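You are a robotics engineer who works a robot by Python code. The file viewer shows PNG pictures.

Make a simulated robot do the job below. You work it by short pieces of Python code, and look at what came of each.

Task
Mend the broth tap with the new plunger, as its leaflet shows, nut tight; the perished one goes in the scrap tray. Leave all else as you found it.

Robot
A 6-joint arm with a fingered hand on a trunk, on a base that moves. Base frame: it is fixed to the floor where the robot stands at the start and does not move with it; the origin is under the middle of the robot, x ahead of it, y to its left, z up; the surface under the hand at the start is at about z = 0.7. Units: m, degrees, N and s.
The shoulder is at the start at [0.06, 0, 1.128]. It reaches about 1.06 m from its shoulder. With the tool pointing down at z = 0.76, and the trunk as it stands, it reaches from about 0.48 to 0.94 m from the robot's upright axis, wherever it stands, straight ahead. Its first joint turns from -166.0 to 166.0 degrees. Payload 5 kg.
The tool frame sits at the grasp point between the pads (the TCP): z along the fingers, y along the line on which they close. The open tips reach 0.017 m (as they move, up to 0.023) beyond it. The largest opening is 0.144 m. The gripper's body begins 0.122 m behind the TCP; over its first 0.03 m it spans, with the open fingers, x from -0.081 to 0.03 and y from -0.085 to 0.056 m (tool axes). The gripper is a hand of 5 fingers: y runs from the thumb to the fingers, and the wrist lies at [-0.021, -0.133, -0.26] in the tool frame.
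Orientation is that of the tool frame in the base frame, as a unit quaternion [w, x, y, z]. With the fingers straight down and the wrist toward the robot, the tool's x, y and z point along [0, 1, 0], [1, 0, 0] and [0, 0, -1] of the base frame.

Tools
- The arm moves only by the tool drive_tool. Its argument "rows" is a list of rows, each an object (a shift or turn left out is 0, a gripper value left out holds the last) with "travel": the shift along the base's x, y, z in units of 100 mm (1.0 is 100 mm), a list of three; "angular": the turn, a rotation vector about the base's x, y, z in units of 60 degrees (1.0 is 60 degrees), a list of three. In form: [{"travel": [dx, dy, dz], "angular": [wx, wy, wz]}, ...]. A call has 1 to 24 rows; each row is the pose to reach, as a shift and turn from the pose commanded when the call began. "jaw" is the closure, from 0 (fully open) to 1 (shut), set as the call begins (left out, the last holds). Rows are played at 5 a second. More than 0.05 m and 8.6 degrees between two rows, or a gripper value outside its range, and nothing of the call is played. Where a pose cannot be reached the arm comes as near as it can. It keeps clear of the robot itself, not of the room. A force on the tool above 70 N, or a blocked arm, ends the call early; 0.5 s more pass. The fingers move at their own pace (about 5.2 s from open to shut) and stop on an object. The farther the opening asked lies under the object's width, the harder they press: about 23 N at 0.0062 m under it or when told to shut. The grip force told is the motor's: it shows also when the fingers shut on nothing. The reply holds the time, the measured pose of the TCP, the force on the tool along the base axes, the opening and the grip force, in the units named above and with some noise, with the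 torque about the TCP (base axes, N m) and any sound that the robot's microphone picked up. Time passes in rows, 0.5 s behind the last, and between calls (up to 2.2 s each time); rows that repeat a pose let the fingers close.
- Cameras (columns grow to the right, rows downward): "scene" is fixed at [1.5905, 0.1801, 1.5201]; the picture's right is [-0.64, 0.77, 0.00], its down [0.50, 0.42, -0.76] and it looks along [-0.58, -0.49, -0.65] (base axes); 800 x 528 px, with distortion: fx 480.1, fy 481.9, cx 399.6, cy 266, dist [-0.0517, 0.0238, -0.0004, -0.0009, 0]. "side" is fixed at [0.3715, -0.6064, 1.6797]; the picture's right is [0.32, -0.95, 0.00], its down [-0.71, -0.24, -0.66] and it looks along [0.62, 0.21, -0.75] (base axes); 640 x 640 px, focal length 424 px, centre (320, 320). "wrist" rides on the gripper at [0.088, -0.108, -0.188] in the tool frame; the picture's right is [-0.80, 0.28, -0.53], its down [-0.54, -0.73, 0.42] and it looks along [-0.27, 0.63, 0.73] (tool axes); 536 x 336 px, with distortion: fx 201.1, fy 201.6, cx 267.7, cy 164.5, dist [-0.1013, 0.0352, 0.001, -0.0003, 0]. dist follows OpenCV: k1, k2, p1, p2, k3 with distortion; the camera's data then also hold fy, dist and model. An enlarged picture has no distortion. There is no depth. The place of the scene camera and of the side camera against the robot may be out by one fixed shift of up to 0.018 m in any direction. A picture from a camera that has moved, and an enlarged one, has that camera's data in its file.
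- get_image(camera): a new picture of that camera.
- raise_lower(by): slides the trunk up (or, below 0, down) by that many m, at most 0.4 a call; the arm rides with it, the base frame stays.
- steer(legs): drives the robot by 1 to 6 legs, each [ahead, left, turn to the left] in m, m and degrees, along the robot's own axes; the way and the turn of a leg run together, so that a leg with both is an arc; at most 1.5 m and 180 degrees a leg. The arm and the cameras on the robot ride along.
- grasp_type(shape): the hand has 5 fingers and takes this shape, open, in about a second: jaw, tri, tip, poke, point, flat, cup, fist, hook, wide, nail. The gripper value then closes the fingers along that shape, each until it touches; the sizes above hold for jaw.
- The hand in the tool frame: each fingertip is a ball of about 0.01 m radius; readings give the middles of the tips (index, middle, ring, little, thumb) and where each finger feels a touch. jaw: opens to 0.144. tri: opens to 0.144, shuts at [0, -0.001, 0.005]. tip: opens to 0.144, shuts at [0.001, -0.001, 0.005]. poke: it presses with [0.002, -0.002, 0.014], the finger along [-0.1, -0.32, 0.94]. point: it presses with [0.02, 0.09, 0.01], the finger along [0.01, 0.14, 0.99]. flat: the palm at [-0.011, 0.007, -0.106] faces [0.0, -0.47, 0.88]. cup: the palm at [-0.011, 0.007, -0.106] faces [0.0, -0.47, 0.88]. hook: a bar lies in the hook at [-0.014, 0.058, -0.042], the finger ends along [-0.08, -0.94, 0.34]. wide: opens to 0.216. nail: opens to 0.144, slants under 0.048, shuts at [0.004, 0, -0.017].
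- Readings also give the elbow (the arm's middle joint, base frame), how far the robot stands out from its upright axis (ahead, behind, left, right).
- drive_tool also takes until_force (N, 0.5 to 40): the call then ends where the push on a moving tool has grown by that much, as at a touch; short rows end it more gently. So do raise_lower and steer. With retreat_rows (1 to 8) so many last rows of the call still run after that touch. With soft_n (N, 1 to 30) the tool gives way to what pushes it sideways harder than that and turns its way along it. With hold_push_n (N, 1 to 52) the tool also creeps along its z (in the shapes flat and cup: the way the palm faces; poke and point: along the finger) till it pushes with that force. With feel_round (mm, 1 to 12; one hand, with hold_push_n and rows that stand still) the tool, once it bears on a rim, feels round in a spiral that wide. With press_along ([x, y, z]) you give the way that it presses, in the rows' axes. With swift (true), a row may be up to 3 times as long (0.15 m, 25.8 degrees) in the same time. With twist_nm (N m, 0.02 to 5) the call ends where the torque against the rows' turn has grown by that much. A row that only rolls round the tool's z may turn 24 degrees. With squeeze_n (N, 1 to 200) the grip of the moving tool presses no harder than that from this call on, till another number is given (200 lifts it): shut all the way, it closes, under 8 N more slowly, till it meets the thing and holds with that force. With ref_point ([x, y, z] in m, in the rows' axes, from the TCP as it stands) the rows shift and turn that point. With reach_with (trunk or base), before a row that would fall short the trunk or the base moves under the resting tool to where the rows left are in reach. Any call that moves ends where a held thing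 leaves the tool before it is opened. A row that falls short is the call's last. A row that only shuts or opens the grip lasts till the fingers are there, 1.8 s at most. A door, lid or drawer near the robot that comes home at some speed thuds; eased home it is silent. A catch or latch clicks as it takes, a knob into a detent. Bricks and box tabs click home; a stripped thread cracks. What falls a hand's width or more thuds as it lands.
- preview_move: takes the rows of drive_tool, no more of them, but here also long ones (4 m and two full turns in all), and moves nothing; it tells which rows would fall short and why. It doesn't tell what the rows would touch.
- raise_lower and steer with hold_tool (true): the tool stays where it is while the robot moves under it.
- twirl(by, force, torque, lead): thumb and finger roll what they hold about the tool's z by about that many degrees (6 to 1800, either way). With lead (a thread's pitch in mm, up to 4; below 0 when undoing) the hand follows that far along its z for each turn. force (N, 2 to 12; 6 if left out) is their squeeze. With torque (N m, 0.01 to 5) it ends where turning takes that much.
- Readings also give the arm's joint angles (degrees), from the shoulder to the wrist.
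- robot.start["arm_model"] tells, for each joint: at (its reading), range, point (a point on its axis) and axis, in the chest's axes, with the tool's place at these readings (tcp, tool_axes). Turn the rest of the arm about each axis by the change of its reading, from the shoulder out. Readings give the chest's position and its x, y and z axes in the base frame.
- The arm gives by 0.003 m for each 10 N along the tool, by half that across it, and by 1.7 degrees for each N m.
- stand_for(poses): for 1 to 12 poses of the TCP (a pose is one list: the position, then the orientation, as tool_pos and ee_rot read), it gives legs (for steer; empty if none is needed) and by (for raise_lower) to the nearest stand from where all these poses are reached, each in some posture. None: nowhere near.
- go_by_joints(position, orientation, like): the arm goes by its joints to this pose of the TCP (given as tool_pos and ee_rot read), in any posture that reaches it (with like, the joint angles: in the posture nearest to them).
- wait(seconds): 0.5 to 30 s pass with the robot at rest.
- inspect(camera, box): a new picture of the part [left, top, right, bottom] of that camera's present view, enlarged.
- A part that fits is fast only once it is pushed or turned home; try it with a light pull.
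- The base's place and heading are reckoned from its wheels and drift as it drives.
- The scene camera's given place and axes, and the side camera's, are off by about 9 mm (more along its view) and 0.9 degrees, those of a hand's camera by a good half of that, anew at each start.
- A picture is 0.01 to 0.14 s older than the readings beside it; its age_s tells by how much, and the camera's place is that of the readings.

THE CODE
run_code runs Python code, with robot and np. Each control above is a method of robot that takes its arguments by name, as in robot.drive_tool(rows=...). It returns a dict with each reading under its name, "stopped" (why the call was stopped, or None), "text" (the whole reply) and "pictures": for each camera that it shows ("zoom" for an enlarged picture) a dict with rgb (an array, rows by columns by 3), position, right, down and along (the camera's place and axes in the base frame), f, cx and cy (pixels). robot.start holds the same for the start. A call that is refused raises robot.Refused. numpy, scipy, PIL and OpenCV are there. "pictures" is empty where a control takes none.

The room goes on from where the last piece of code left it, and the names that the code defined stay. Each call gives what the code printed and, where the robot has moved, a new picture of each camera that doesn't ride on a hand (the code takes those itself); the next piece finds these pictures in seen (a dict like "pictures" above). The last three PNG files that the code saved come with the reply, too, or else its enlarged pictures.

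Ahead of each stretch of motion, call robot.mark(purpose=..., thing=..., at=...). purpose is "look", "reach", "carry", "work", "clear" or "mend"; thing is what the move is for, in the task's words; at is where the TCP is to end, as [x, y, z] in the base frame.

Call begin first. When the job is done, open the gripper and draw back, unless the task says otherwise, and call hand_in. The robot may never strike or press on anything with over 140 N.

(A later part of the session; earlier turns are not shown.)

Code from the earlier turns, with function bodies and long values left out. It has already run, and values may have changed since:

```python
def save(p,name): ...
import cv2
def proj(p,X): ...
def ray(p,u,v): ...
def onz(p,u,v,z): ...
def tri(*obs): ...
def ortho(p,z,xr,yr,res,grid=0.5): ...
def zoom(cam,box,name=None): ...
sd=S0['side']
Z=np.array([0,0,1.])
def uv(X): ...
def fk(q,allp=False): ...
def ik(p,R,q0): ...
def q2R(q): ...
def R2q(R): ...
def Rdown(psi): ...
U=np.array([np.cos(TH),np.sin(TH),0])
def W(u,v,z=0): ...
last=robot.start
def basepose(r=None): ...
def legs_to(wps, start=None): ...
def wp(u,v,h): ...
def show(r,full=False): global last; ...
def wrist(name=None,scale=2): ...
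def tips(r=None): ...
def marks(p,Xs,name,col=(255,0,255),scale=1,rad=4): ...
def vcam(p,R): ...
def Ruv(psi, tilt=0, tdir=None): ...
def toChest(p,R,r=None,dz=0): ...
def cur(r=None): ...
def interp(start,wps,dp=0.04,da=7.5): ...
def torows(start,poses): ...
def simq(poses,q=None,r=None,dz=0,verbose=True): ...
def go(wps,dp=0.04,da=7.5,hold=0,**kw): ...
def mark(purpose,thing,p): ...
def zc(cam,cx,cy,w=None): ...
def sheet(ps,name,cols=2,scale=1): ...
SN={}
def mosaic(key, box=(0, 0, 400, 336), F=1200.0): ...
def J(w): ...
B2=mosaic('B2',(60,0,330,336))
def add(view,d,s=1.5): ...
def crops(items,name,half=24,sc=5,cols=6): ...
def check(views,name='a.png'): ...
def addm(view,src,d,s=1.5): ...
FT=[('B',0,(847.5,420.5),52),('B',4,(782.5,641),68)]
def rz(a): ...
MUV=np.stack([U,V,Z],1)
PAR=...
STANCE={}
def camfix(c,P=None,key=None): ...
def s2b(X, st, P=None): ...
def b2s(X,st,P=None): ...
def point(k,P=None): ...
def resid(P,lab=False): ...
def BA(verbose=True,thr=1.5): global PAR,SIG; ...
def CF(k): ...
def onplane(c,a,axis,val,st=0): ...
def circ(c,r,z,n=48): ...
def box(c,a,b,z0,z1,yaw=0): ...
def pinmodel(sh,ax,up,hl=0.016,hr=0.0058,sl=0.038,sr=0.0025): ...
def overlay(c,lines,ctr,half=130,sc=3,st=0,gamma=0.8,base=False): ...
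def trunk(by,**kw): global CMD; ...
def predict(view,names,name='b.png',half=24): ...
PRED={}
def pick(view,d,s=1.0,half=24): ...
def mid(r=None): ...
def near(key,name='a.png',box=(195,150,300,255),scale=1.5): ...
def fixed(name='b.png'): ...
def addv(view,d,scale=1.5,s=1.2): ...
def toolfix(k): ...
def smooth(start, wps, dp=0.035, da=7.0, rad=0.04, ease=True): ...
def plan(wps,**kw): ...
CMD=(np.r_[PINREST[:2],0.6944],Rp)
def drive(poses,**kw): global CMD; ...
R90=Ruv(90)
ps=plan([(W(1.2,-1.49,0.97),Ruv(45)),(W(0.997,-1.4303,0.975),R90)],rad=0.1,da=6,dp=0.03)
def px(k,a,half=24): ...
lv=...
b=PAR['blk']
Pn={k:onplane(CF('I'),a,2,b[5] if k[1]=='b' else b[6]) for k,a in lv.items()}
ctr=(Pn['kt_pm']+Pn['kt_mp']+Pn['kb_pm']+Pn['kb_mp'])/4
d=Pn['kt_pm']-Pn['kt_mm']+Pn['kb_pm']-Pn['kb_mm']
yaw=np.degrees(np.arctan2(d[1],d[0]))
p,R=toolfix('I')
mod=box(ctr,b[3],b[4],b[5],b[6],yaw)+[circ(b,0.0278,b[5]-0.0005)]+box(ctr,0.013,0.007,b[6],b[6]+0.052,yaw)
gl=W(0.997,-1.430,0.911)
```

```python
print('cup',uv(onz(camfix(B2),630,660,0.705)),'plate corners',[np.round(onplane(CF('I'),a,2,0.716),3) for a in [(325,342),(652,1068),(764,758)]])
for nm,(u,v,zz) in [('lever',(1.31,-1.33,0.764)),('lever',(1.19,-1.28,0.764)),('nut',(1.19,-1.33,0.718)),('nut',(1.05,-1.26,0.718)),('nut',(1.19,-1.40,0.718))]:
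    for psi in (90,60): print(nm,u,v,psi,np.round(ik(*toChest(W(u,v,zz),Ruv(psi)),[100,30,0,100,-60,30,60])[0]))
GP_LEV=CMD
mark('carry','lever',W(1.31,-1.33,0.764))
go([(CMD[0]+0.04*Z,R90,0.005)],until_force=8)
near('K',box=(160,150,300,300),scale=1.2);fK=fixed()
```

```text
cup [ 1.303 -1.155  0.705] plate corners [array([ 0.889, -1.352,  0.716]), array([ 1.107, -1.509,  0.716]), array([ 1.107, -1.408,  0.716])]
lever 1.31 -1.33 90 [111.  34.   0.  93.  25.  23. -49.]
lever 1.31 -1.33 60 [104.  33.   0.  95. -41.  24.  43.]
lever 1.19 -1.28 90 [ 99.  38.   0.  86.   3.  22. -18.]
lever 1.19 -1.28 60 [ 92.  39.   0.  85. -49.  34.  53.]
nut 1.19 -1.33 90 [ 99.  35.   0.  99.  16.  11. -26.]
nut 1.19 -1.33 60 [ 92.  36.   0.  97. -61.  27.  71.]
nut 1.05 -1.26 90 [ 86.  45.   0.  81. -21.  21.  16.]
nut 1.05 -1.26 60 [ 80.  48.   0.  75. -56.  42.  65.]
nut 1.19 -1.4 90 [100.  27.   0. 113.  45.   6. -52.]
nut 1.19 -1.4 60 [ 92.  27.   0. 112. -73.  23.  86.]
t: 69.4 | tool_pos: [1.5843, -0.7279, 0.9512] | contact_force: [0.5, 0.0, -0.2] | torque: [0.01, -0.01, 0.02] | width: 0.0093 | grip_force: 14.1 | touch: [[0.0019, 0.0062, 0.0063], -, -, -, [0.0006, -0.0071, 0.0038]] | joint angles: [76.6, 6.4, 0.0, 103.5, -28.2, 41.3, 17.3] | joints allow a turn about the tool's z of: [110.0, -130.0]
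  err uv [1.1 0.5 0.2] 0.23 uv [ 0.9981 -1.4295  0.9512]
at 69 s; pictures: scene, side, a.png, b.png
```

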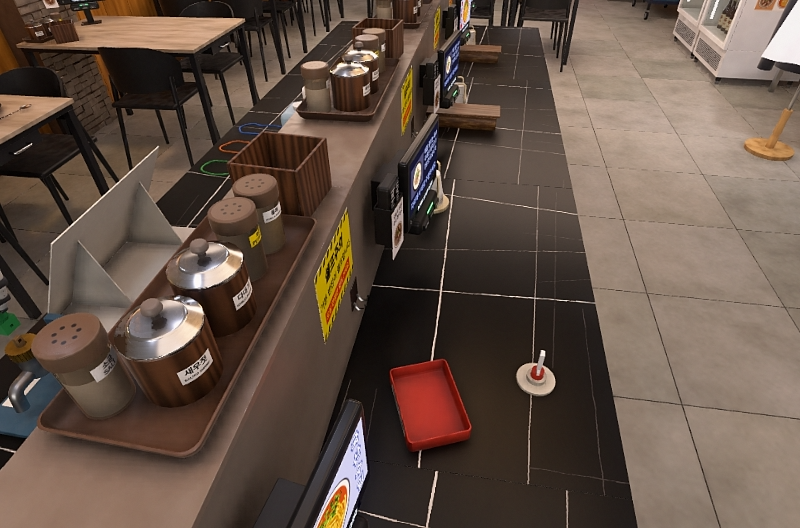

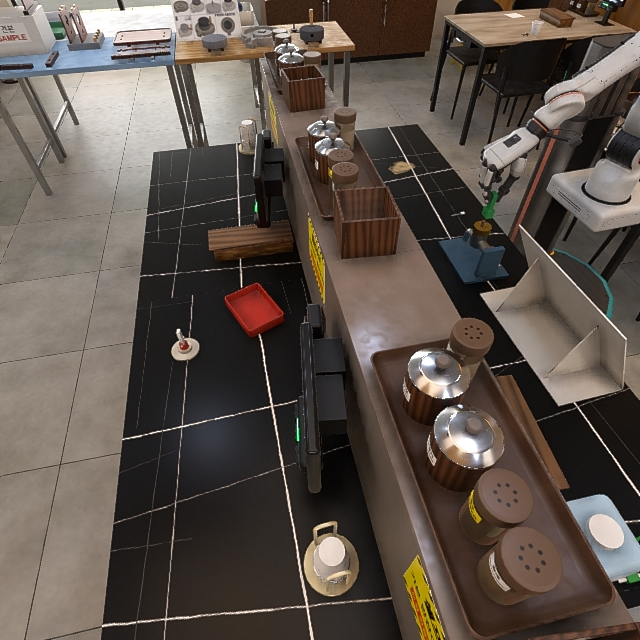

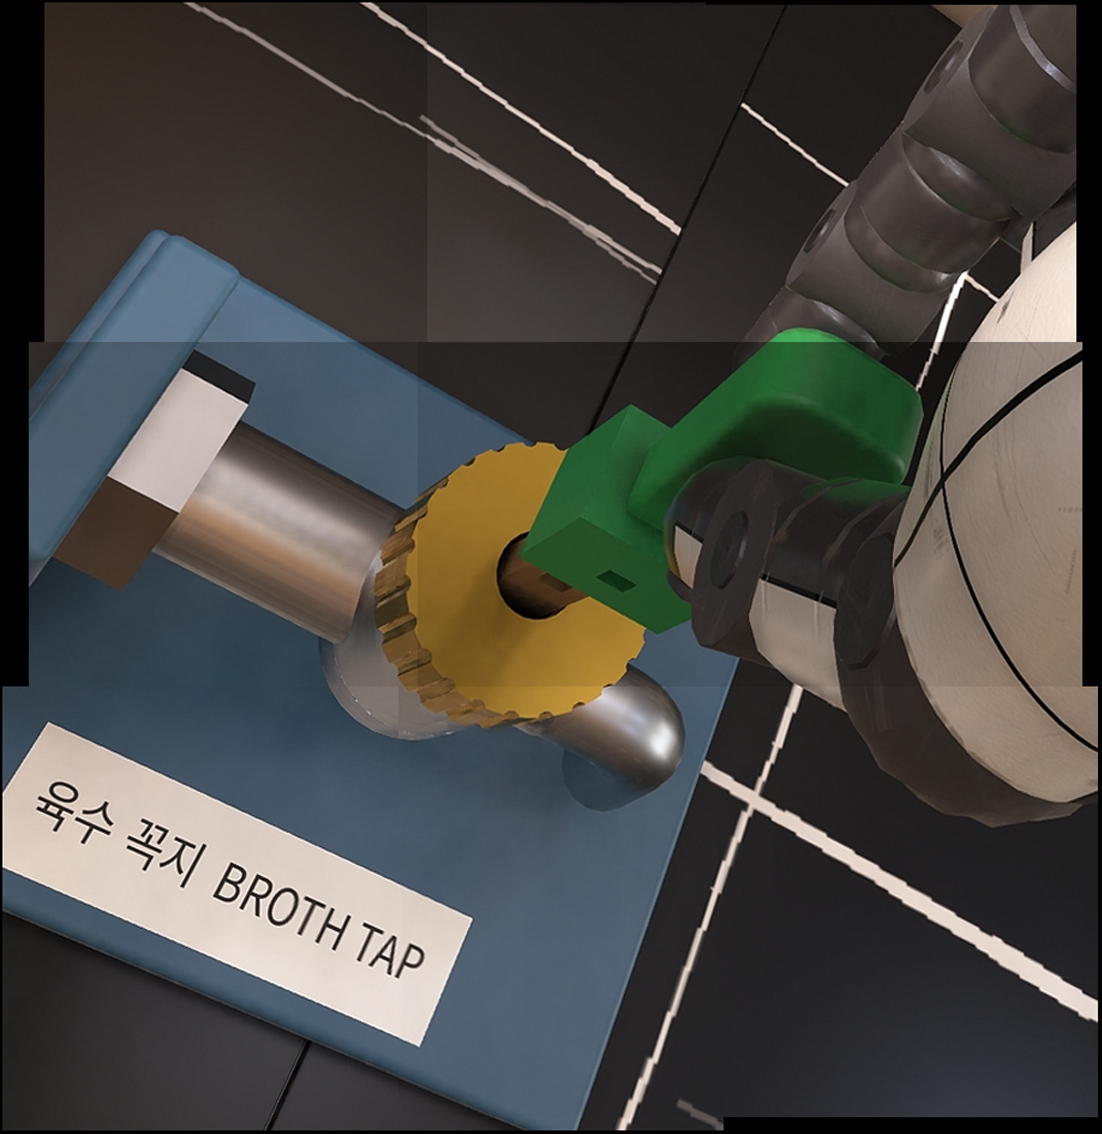

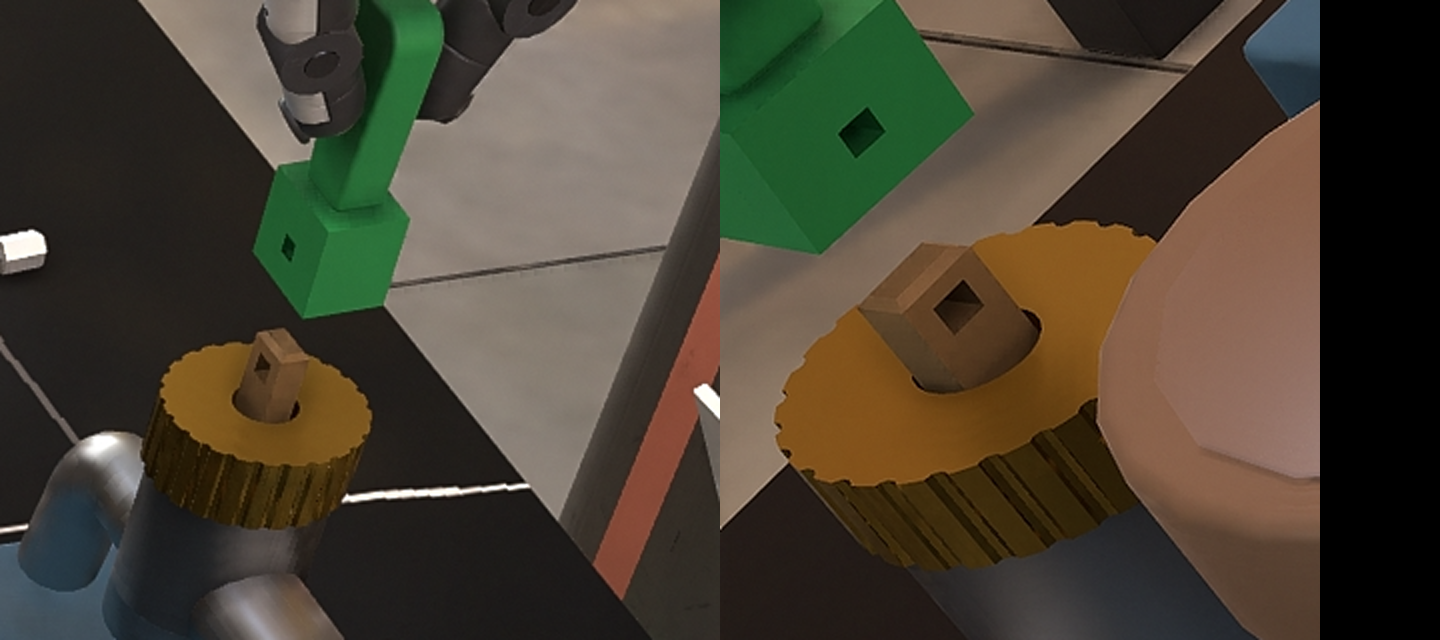

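```python
LEVREST=W(1.33,-1.35,0.764)
mark('carry','lever',LEVREST)
drive(plan([(W(1.31,-1.355,0.93),R90),(LEVREST+0.008*Z,R90)],rad=0.1))
go([(LEVREST-0.004*Z,R90,0.002)],until_force=2)
near('L',box=(180,150,300,275),scale=1.2);sheet([zc('side',*proj(sd,LEVREST))],'b.png',1,1.2)
```

```text
15 rows; max dq [4. 3. 0. 2. 5. 4. 7.] end [113.  32.   0.  95.  28.  24. -55.] min|j6| 24.0 err 0.0
t: 73.4 | tool_pos: [1.8285, -0.4916, 0.7717] | contact_force: [-1.1, -0.2, 0.5] | torque: [0.0, -0.01, 0.0] | width: 0.0082 | grip_force: 14.2 | touch: [[0.0007, 0.0071, 0.0064], -, -, -, [0.0005, -0.0076, 0.0044]] | joint angles: [113.2, 31.7, 0.0, 95.3, 28.1, 24.4, -54.7] | joints allow a turn about the tool's z of: [0.0, -90.0]
  err uv [-1.7  0.7 -0.3] 0.23 uv [ 1.3283 -1.3493  0.7717]
t: 75.0 | tool_pos: [1.829, -0.4915, 0.7642] | contact_force: [-0.1, -0.3, 0.4] | torque: [-0.02, -0.02, -0.01] | width: 0.0082 | grip_force: 13.4 | touch: [[0.0013, 0.0074, 0.0064], -, -, -, [0.001, -0.0077, 0.0045]] | joint angles: [113.3, 32.2, 0.0, 95.5, 29.7, 23.7, -56.1] | joints allow a turn about the tool's z of: [0.0, -90.0] | stopped in row 6: the force on the tool changed by as much as was asked; the commanded pose now lies on the row's line, as far along as the tool got
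  stopped; cmd [ 1.33   -1.35    0.7642] meas [ 1.3288 -1.3495  0.7642]
at 75 s; pictures: scene, side, a.png, b.png
```

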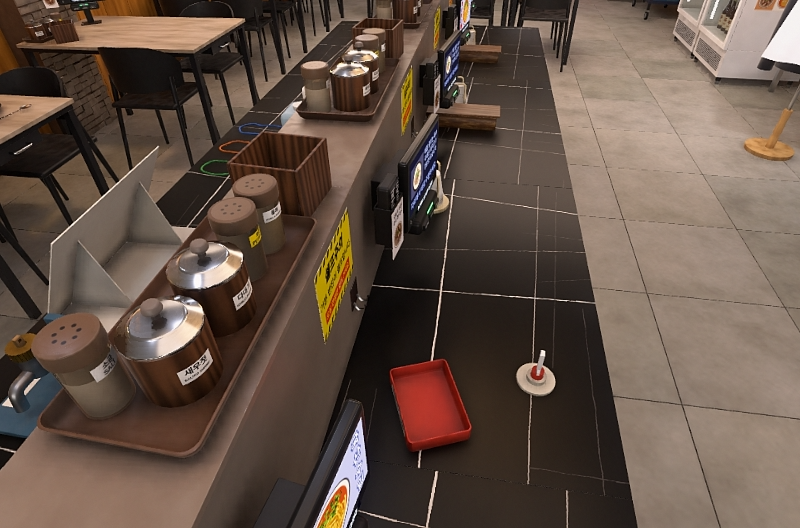

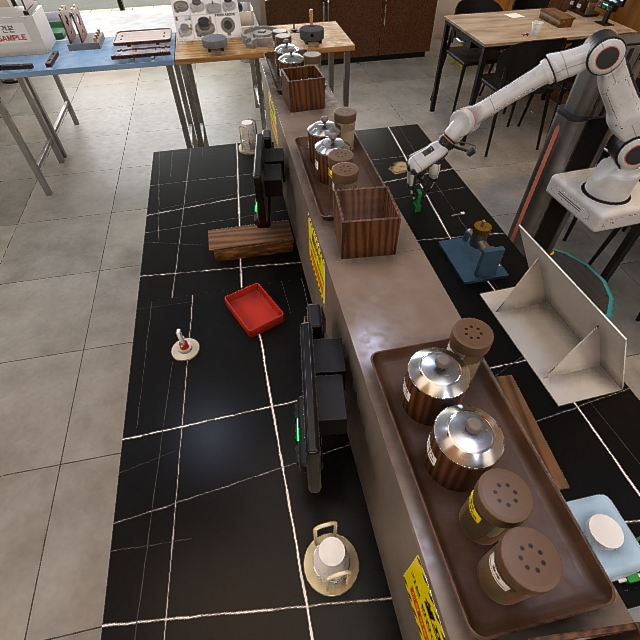

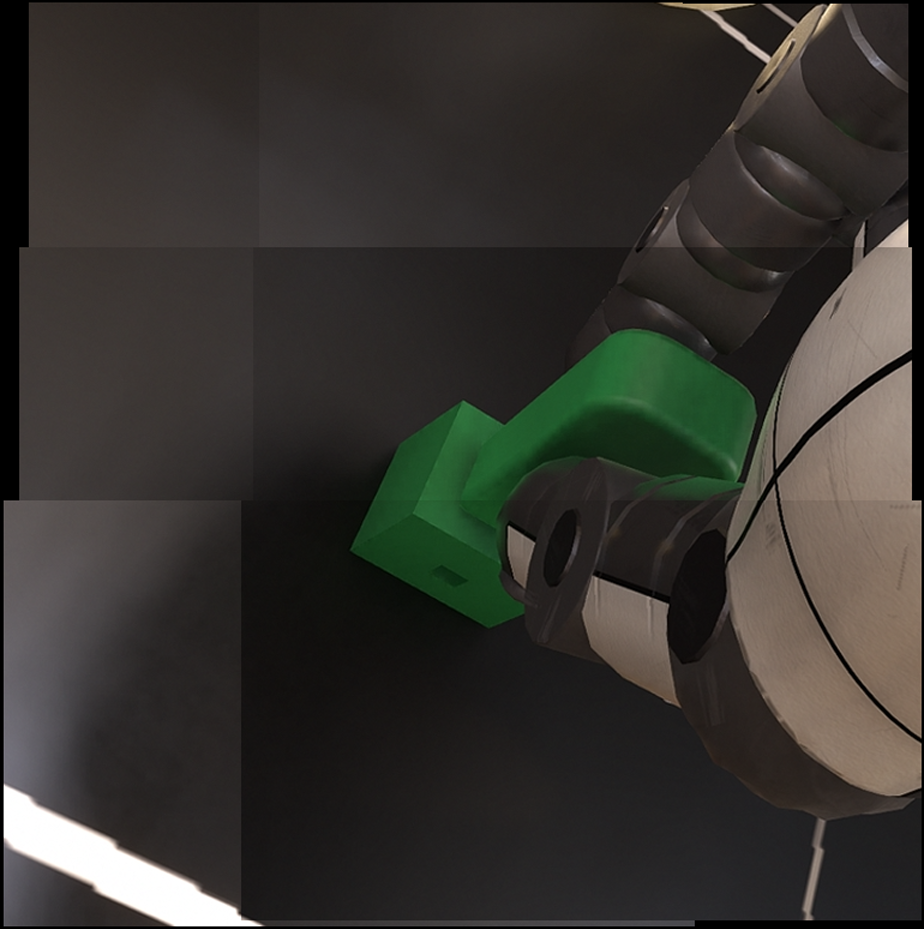

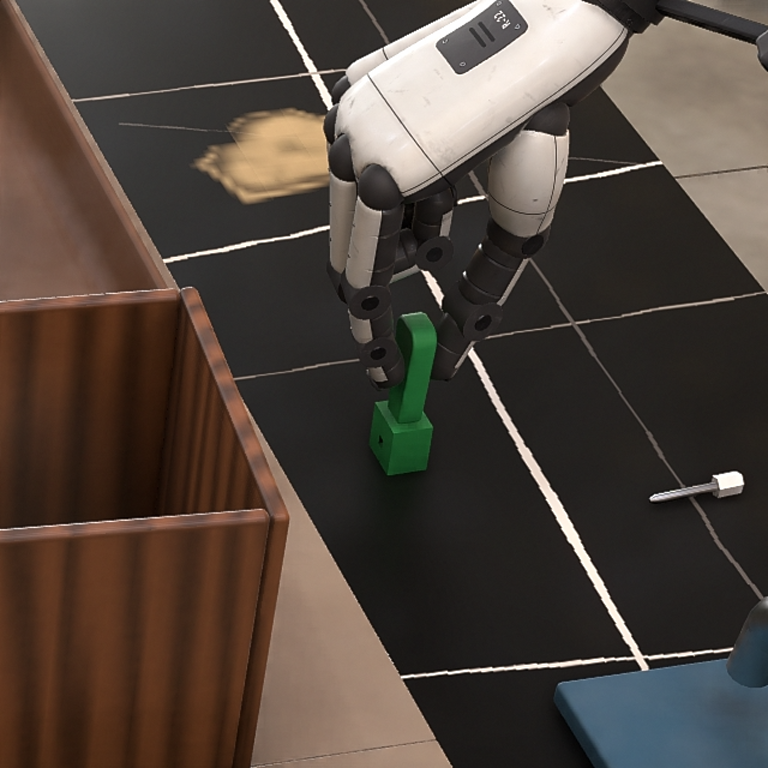

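```python
print('board corner',uv(tri((CF('A'),877,226),(CF('I'),58,12))[0]))
NUTG=W(0.9985,-1.4303,0.843)
mark('clear','lever',CMD[0]+0.06*Z)
drive([CMD]*3+interp(CMD,[(CMD[0]+0.008*Z,R90),(CMD[0]+0.05*Z,R90,0.022)]),jaw=J(0.078))
mark('reach','nut',NUTG)
R60=Ruv(60)
drive(plan([(W(1.29,-1.36,0.91),Ruv(85)),(NUTG+0.07*Z,R60),(NUTG+0.045*Z,R60)],rad=0.06))
near('M',box=(150,150,300,320),scale=1.1);sheet([zc('side',*proj(sd,LEVREST-0.1*U),160)],'b.png',1,1.2)
```

```text
board corner [ 0.84  -1.426  0.965]
t: 78.1 | tool_pos: [1.8323, -0.4919, 0.8151] | contact_force: [0.3, 0.3, 0.5] | torque: [0.03, 0.01, -0.02] | width: 0.0776 | grip_force: 0.1 | joint angles: [113.5, 28.1, 0.0, 94.1, 21.5, 29.2, -50.2] | joints allow a turn about the tool's z of: [0.0, -90.0]
  err uv [ 1.5 -1.5  0.9] 0.23 uv [ 1.3315 -1.3515  0.8151]
14 rows; max dq [ 5.  3.  0.  3.  9.  6. 14.] end [ 69.  14.   0. 103. -56.  55.  64.] min|j6| 30.0 err 0.0
t: 82.0 | tool_pos: [1.5864, -0.7284, 0.8906] | contact_force: [-0.6, -0.6, 0.3] | torque: [0.01, 0.01, 0.0] | width: 0.0776 | grip_force: 0.1 | joint angles: [69.6, 14.0, 0.0, 102.8, -55.9, 55.2, 63.8] | joints allow a turn about the tool's z of: [100.0, -30.0]
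  err uv [ 1.2 -0.7  2.6] 0.17 uv [ 0.9997 -1.431   0.8906]
at 82 s; pictures: scene, side, a.png, b.png
```

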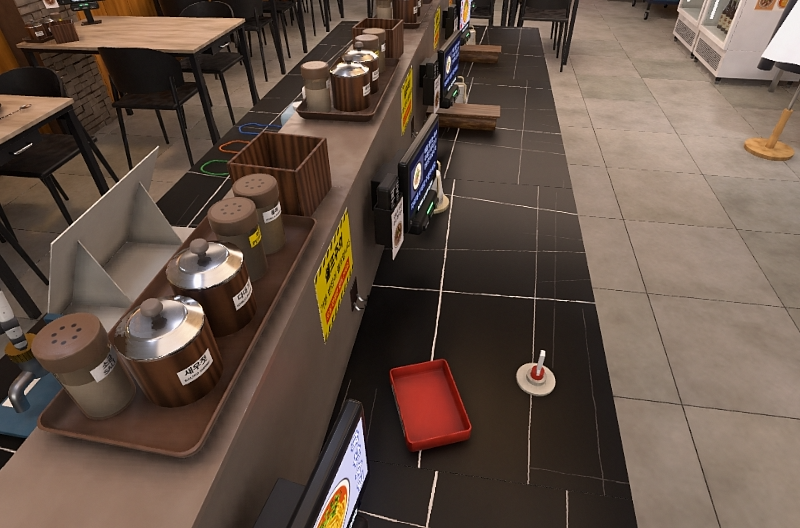

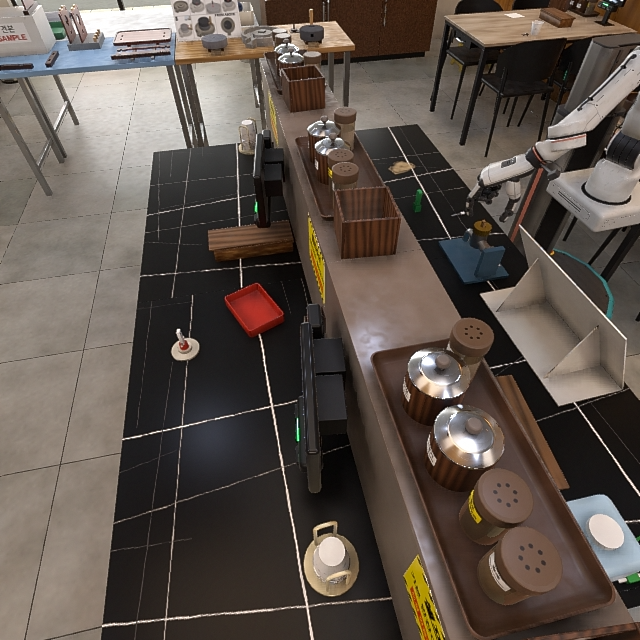

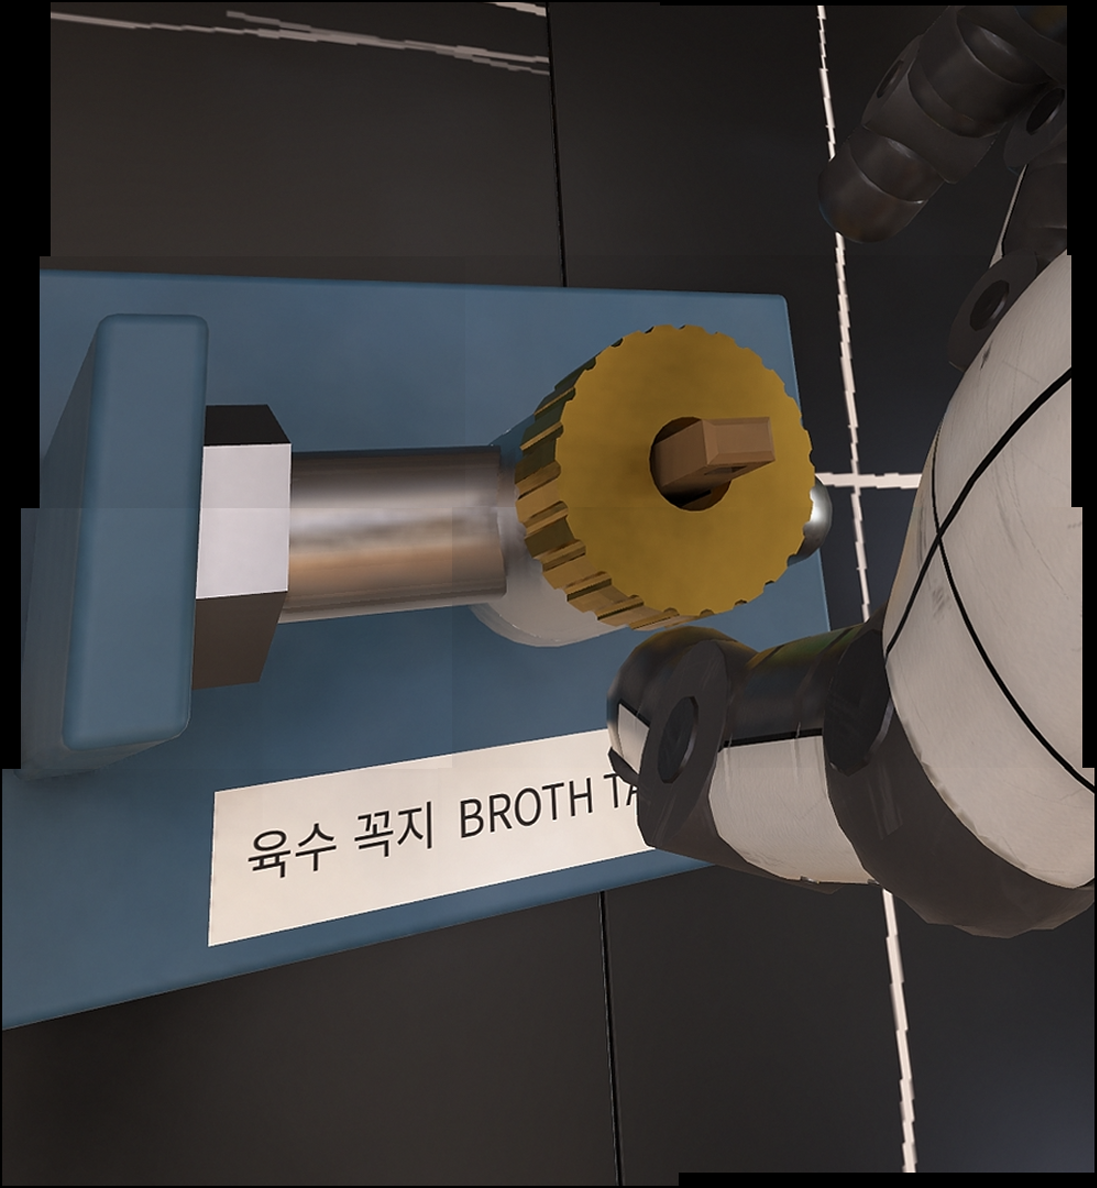

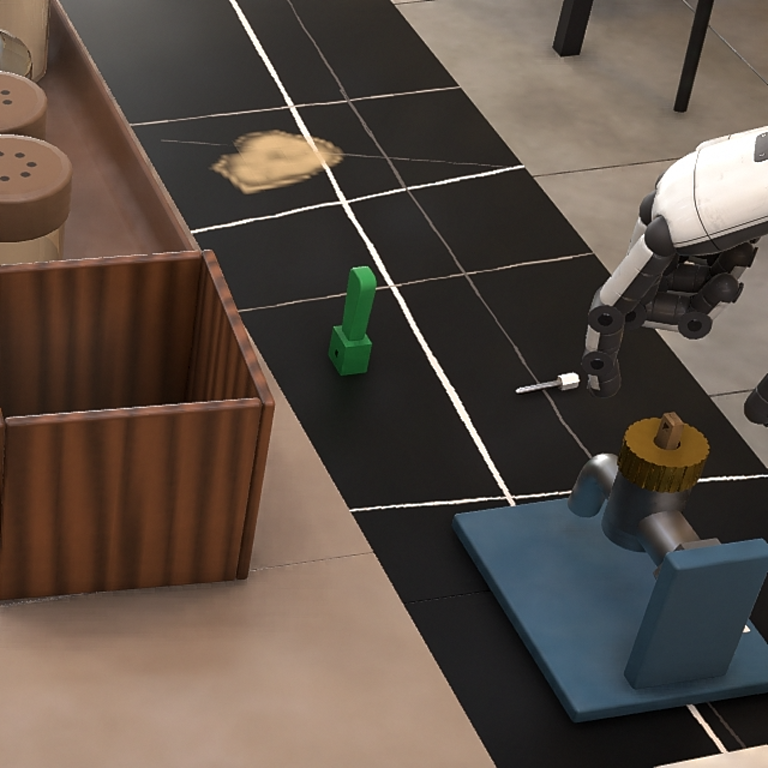

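```python
def subpix(view,a,win=5):
    g=cv2.cvtColor(SN[view]['rgb'],cv2.COLOR_RGB2GRAY).astype(np.float32)
    return tuple(cv2.cornerSubPix(g,np.array([[a]],np.float32),(win,win),(-1,-1),(3,50,0.01))[0,0].astype(float))
def adds(view,d,scale,s=1.0):
    for k,a in d.items():
        a=((a[0]+.5)/scale-.5,(a[1]+.5)/scale-.5);q=subpix(view,a) if k[0] in 'Lh' else a
        if np.hypot(q[0]-a[0],q[1]-a[1])>2.5: print('far',k,a,q);q=a
        add(view,{k:q},s if k[0] in 'Lh' else 2)
adds('M',{'L1':(215,792),'L4':(208,946),'hex2':(288,591),'hex3':(291,443),'Cx':(855,481),'Cg':(227,13)},1.1)
adds('K',{'L1':(48,722),'L2':(472,919),'L3':(420,1047),'hex2':(177,513),'hex3':(249,404),'Cx':(753,799),'Cg':(420,116),'Cw':(741,104),'Cge':(678,1103)},1.2)
BA()
b=PAR['blk'];NUT=np.array([b[0],b[1],b[5]-0.0003])
def topview(view,ctr,z,half=0.04,res=0.0001,lines=[],gamma=0.8):
    c=CF(view);st=STANCE.get(view,0);g=np.arange(-half,half,res);uu,vv=np.meshgrid(ctr[0]+g,ctr[1]-g)
    m=proj(c,s2b(np.stack([uu.ravel(),vv.ravel(),np.full(uu.size,z)],1),st)).reshape(uu.shape+(2,)).astype(np.float32)
    im=cv2.remap(c['rgb'],m[...,0],m[...,1],cv2.INTER_CUBIC);im=np.ascontiguousarray((255*(im/255.)**gamma).astype(np.uint8))
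    for l in lines:
        x=np.stack([(l[:,0]-ctr[0]+half)/res,(ctr[1]-l[:,1]+half)/res],1);cv2.polylines(im,[np.round(x*16).astype(np.int32)],False,(255,0,255),1,cv2.LINE_AA,4)
    cv2.putText(im,view,(3,14),0,0.5,(0,255,255),1)
    return im
sheet([topview(v,NUT,NUT[2],0.033,0.000125,[circ(NUT,0.028,0),circ(NUT,0.009,0)]) for v in 'ACDIKM'],'a.png',3)
print(toolfix('M')[0]@MUV,CMD[0]@MUV)
```

```text
cost 20.94943010969588
mp [ 0.0078 -0.003   0.0049] +- [0.0005 0.0005 0.0011]
mr [-0.0002  0.0042 -0.0032] +- [0.0018 0.0016 0.0022]
zc [0.7012] +- [0.0014]
cn [ 0.0697 -1.6201 -1.0716  1.0366] +- [0.1622 0.0006 0.0013 0.0006]
lab [ 0.9984 -1.4888  0.7181 -0.0108  0.06    0.015 ] +- [0.0004 0.0004 0.0013 0.1673 0.0002 0.0001]
blk [ 0.9985 -1.4309 -0.1555  0.015   0.0111  0.8479  0.8746] +- [0.0005 0.0004 0.2707 0.0001 0.0001 0.0011 0.001 ]
p_hex2 [ 0.9326 -1.4439  0.8157] +- [0.0005 0.0004 0.0011]
p_hex3 [ 0.9327 -1.4178  0.8155] +- [0.0005 0.0004 0.0012]
  res ('D', 'ft4') [1.6 0.9]
  res mp [ 1.9 -0.8  1.2]
  res vtC [ 1.6  1.3 -0. ]
[ 0.99897124 -1.43017248  0.89018305] [ 0.9985 -1.4303  0.888 ]
at 82 s; pictures: a.png
```

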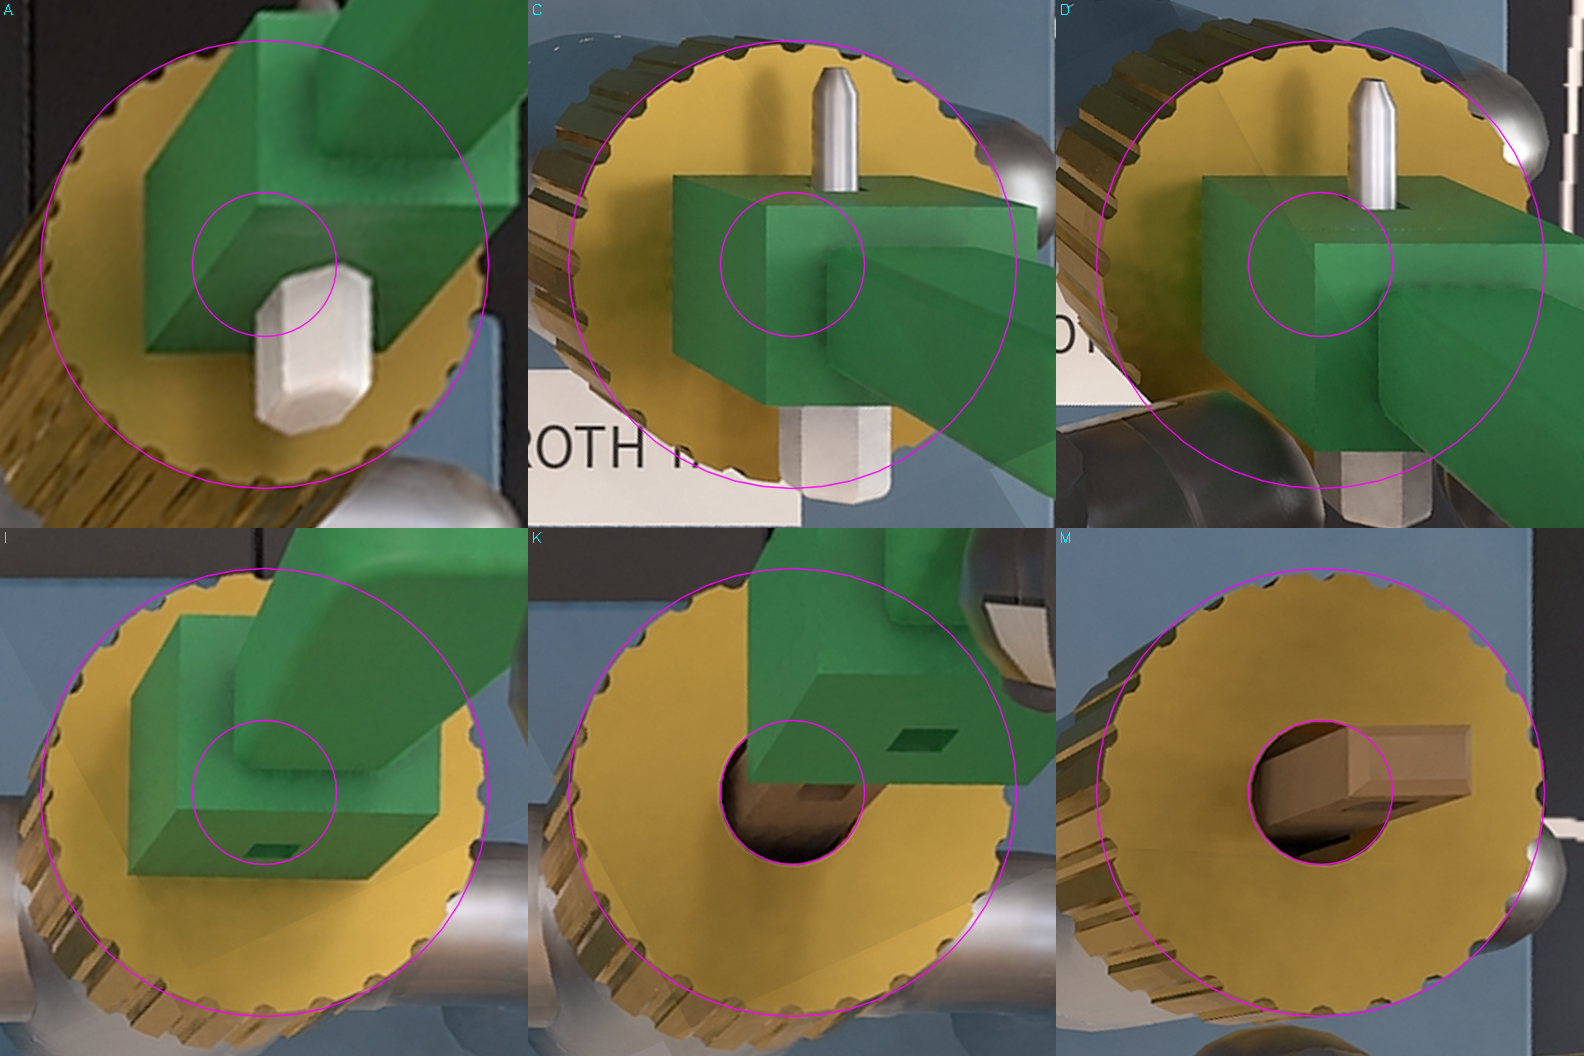

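```python
CMD=(CMD[0]+0.0015*Z,CMD[1])
AXIS=np.array([0.9985,-1.4309])
def nutpose(psi,z,st=0):
    R=Ruv(psi);return (s2b([AXIS[0],AXIS[1],z],st)+R[:,1]*0.0004,R)
mark('reach','nut',nutpose(60,0.8425)[0])
drive(smooth(CMD,[nutpose(60,0.8425)],dp=0.018),jaw=J(0.07))
drive([CMD]*6,jaw=1.0,squeeze_n=200);print(last['fingertips'])
fN0=fixed('c.png')
mark('work','nut',CMD[0])
drive([nutpose(a,0.8425) for a in (62,64,66,66,66)]);print(last['fingertips'])
near('N',box=(190,130,320,270),scale=1.2);fN=fixed()
```

```text
t: 83.2 | tool_pos: [1.5846, -0.729, 0.8406] | contact_force: [-0.7, 0.1, -0.4] | torque: [0.0, -0.02, 0.02] | width: 0.0684 | grip_force: 0.0 | joint angles: [69.5, 17.3, 0.0, 105.7, -58.5, 50.0, 71.4] | joints allow a turn about the tool's z of: [110.0, -30.0]
  err uv [-0.9 -0.1 -1.9] 0.26 uv [ 0.9978 -1.4306  0.8406]
t: 85.6 | tool_pos: [1.5856, -0.7276, 0.8411] | contact_force: [0.4, 0.9, -0.9] | mean force: [0.14, 0.71, 0.27] | torque: [0.0, 0.0, -0.01] | width: 0.0463 | grip_force: 23.4 | touch: [[0.0008, 0.0261, 0.0064], -, -, -, [-0.0002, -0.0278, 0.0042]] | joint angles: [69.5, 17.3, 0.0, 105.7, -58.5, 50.0, 71.4] | joints allow a turn about the tool's z of: [110.0, -30.0]
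  err uv [ 0.7  0.6 -1.4] 0.26 uv [ 0.9994 -1.4299  0.8411]
[[0.0, 0.0316, 0.0055], [-0.0117, -0.0031, -0.0826], [-0.035, -0.0071, -0.0933], [-0.0516, -0.0068, -0.1001], [-0.0008, -0.0361, 0.0045]]
t: 86.7 | tool_pos: [1.5856, -0.7283, 0.8412] | contact_force: [-0.4, 1.1, -0.4] | mean force: [0.37, 0.59, -0.04] | torque: [-0.07, -0.01, -0.35] | width: 0.046 | grip_force: 22.8 | touch: [[0.0003, 0.026, 0.0067], -, -, -, [0.0028, -0.0277, 0.0038]] | joint angles: [70.7, 15.9, 0.0, 107.6, -56.7, 44.6, 67.3] | joints allow a turn about the tool's z of: [120.0, -20.0]
  err uv [ 0.4 -0.  -1.3] 0.36 uv [ 0.9991 -1.4305  0.8412]
[[-0.0017, 0.0325, 0.0056], [-0.0117, -0.0031, -0.0826], [-0.0357, -0.0061, -0.0928], [-0.0516, -0.0068, -0.1001], [0.004, -0.0358, 0.0041]]
at 87 s; pictures: scene, side, c.png, a.png, b.png
```

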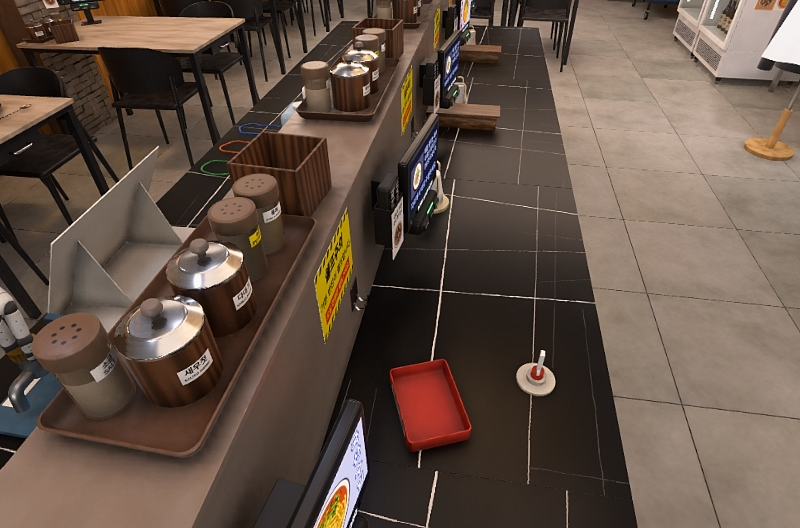

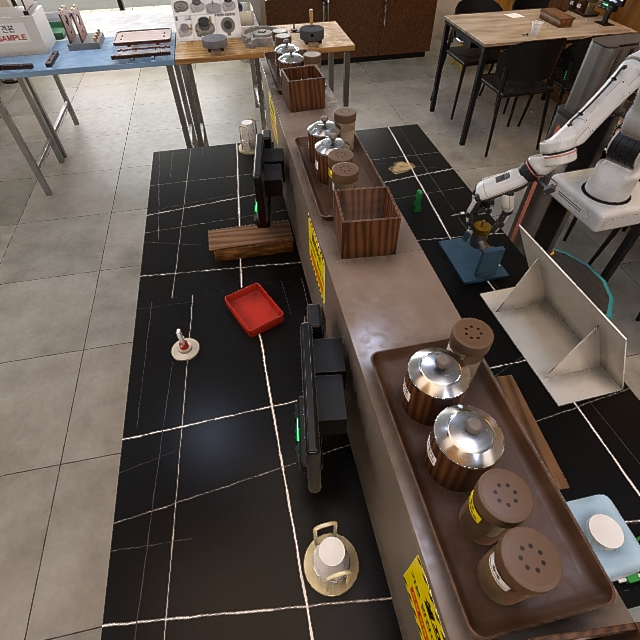

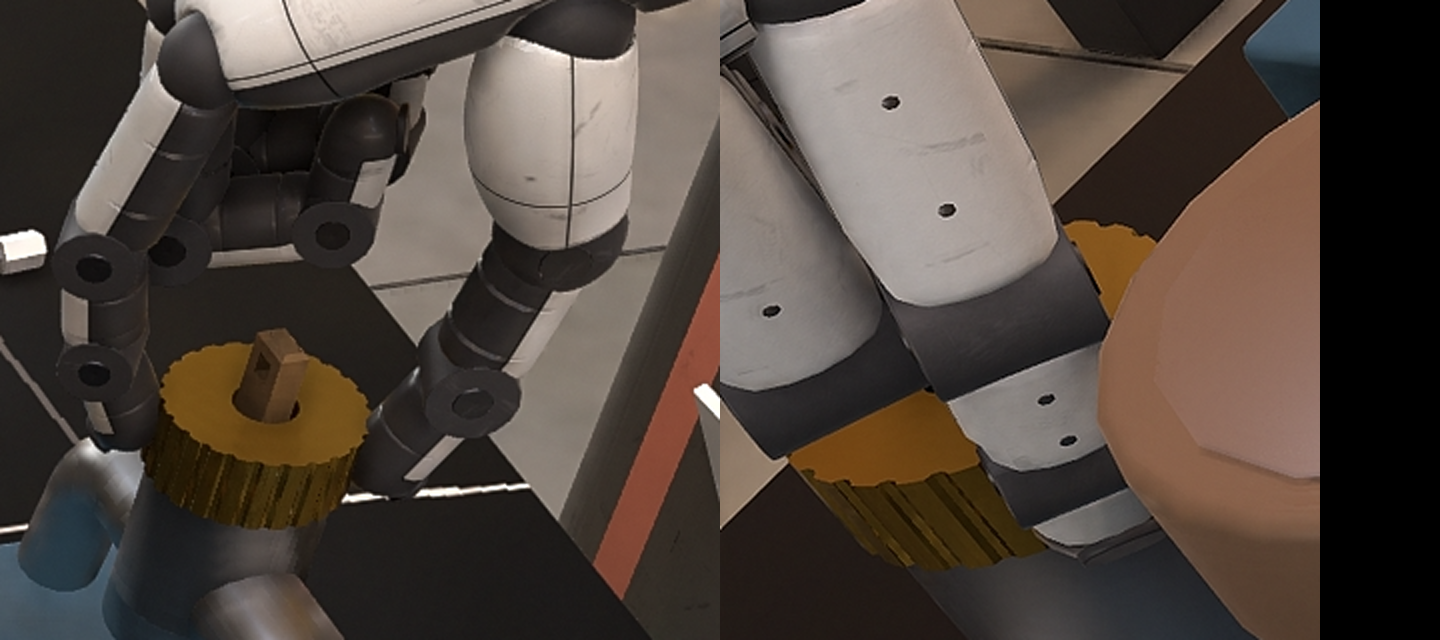

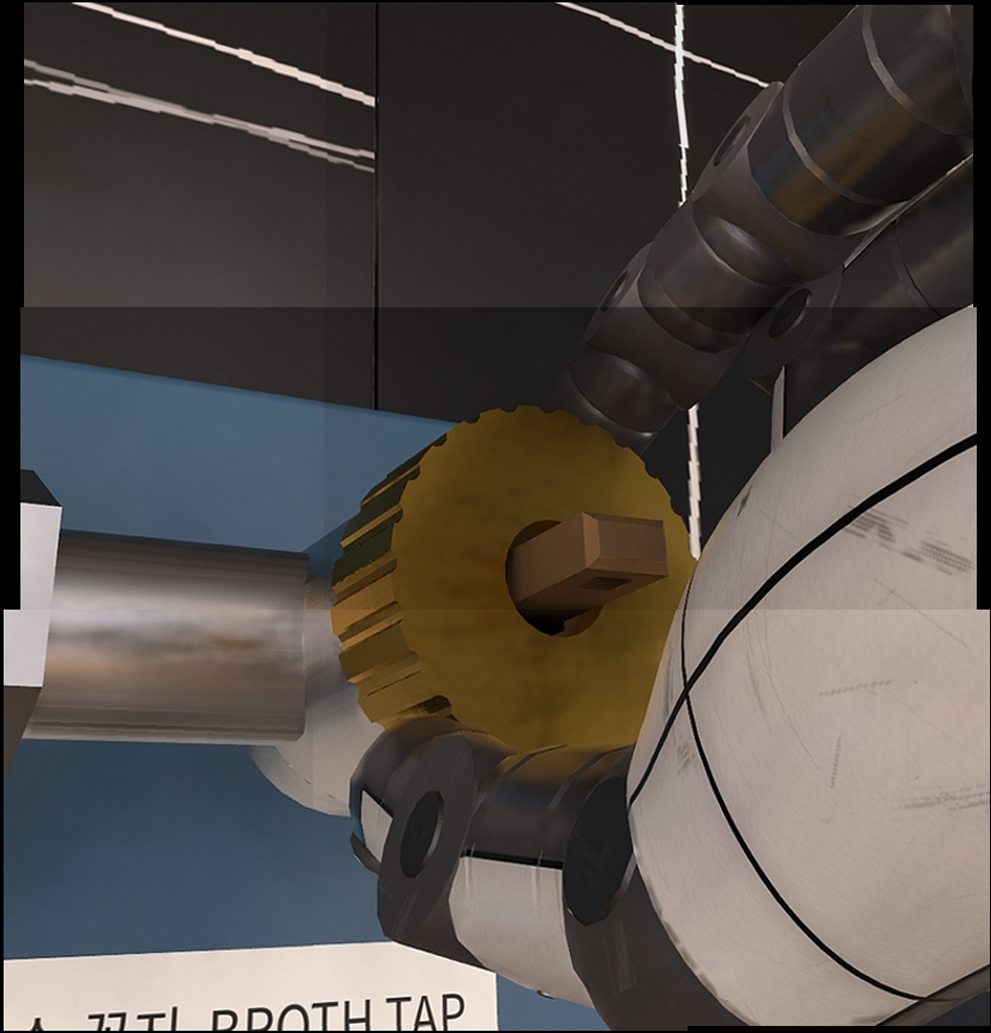

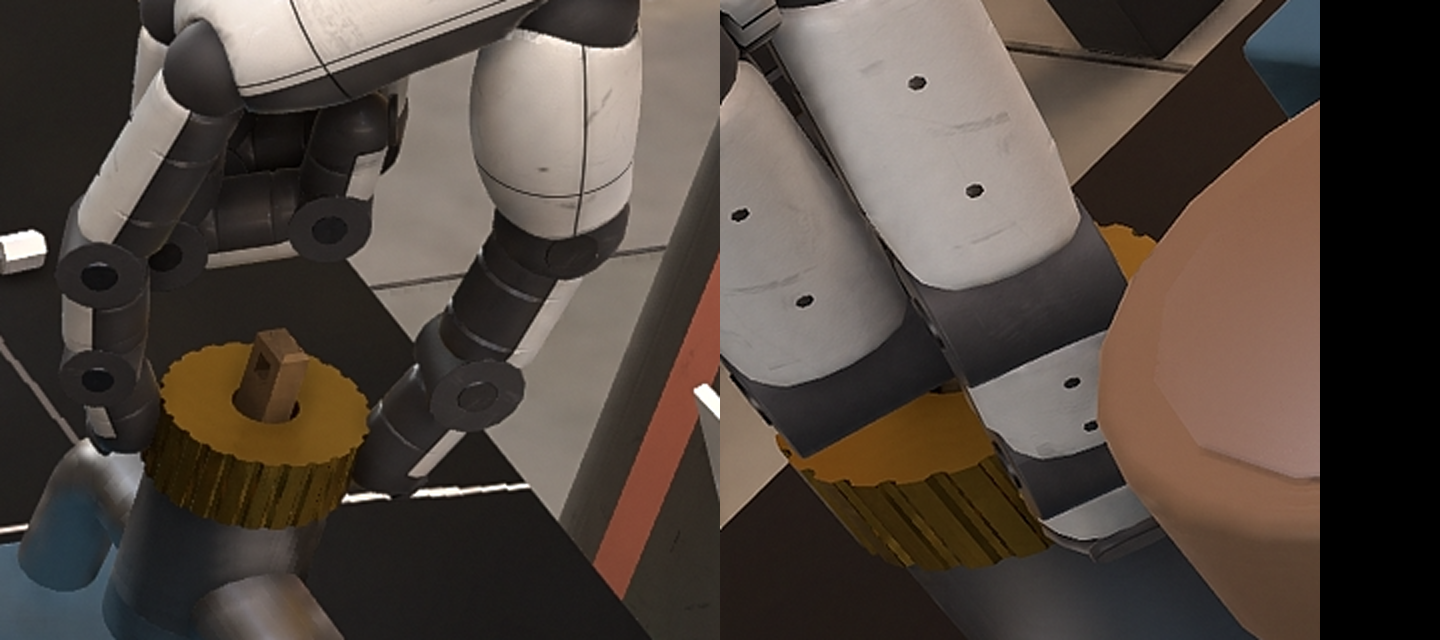

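```python
CMD=(CMD[0]-0.0013*Z,CMD[1]);ZN=0.8412
psi=66
for k in range(4):
    r=drive([nutpose(psi+2,ZN),nutpose(psi+4,ZN)]);psi+=4;print(psi,r['fingertips'][0],r['fingertips'][4])
    if abs(r['torque'][2])<0.3 or r['stopped']: break
near('N2',None,box=(190,130,320,270));fN=fixed()
sheet([topview(v,NUT,NUT[2],0.033,0.000125,[circ(NUT,0.028,0),circ(NUT,0.009,0)]) for v in ('M','N','N2')],'a.png',3)
```

```text
t: 87.6 | tool_pos: [1.5855, -0.7286, 0.8413] | contact_force: [-2.5, 2.5, -0.1] | torque: [-0.07, 0.0, -0.35] | width: 0.0459 | grip_force: 22.9 | touch: [[0.0001, 0.0261, 0.0059], -, -, -, [0.0015, -0.0271, 0.0042]] | joint angles: [71.5, 15.2, 0.0, 108.7, -55.1, 41.3, 64.3] | joints allow a turn about the tool's z of: [130.0, -20.0]
  err uv [ 0.2 -0.2  0.1] 0.55 uv [ 0.9988 -1.4307  0.8413]
70 [-0.0017, 0.0325, 0.0056] [0.0031, -0.0346, 0.0045]
t: 88.4 | tool_pos: [1.5847, -0.7281, 0.8413] | contact_force: [-2.3, -0.2, 1.7] | torque: [0.04, 0.02, -0.32] | width: 0.0435 | grip_force: 23.3 | touch: [[0.0, 0.026, 0.0066], -, -, -, [0.0015, -0.0275, 0.003]] | joint angles: [72.5, 14.6, 0.0, 109.4, -52.4, 37.8, 59.5] | joints allow a turn about the tool's z of: [130.0, -20.0]
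  err uv [-0.2  0.6  0.1] 0.26 uv [ 0.9984 -1.4299  0.8413]
74 [-0.0017, 0.0325, 0.0056] [0.0017, -0.0366, 0.0043]
t: 89.3 | tool_pos: [1.5843, -0.7294, 0.8433] | contact_force: [-5.6, 0.2, -1.0] | torque: [0.02, 0.04, -0.21] | width: 0.0438 | grip_force: 22.9 | touch: [[0.0, 0.0259, 0.0065], -, -, -, [-0.0002, -0.0277, 0.0043]] | joint angles: [73.4, 14.0, 0.0, 110.3, -49.6, 34.4, 54.9] | joints allow a turn about the tool's z of: [130.0, -10.0]
  err uv [-1.2 -0.3  2.1] 0.1 uv [ 0.9974 -1.4308  0.8433]
78 [-0.0004, 0.0324, 0.0054] [-0.0013, -0.0362, 0.0044]
at 89 s; pictures: scene, side, b.png, a.png
```

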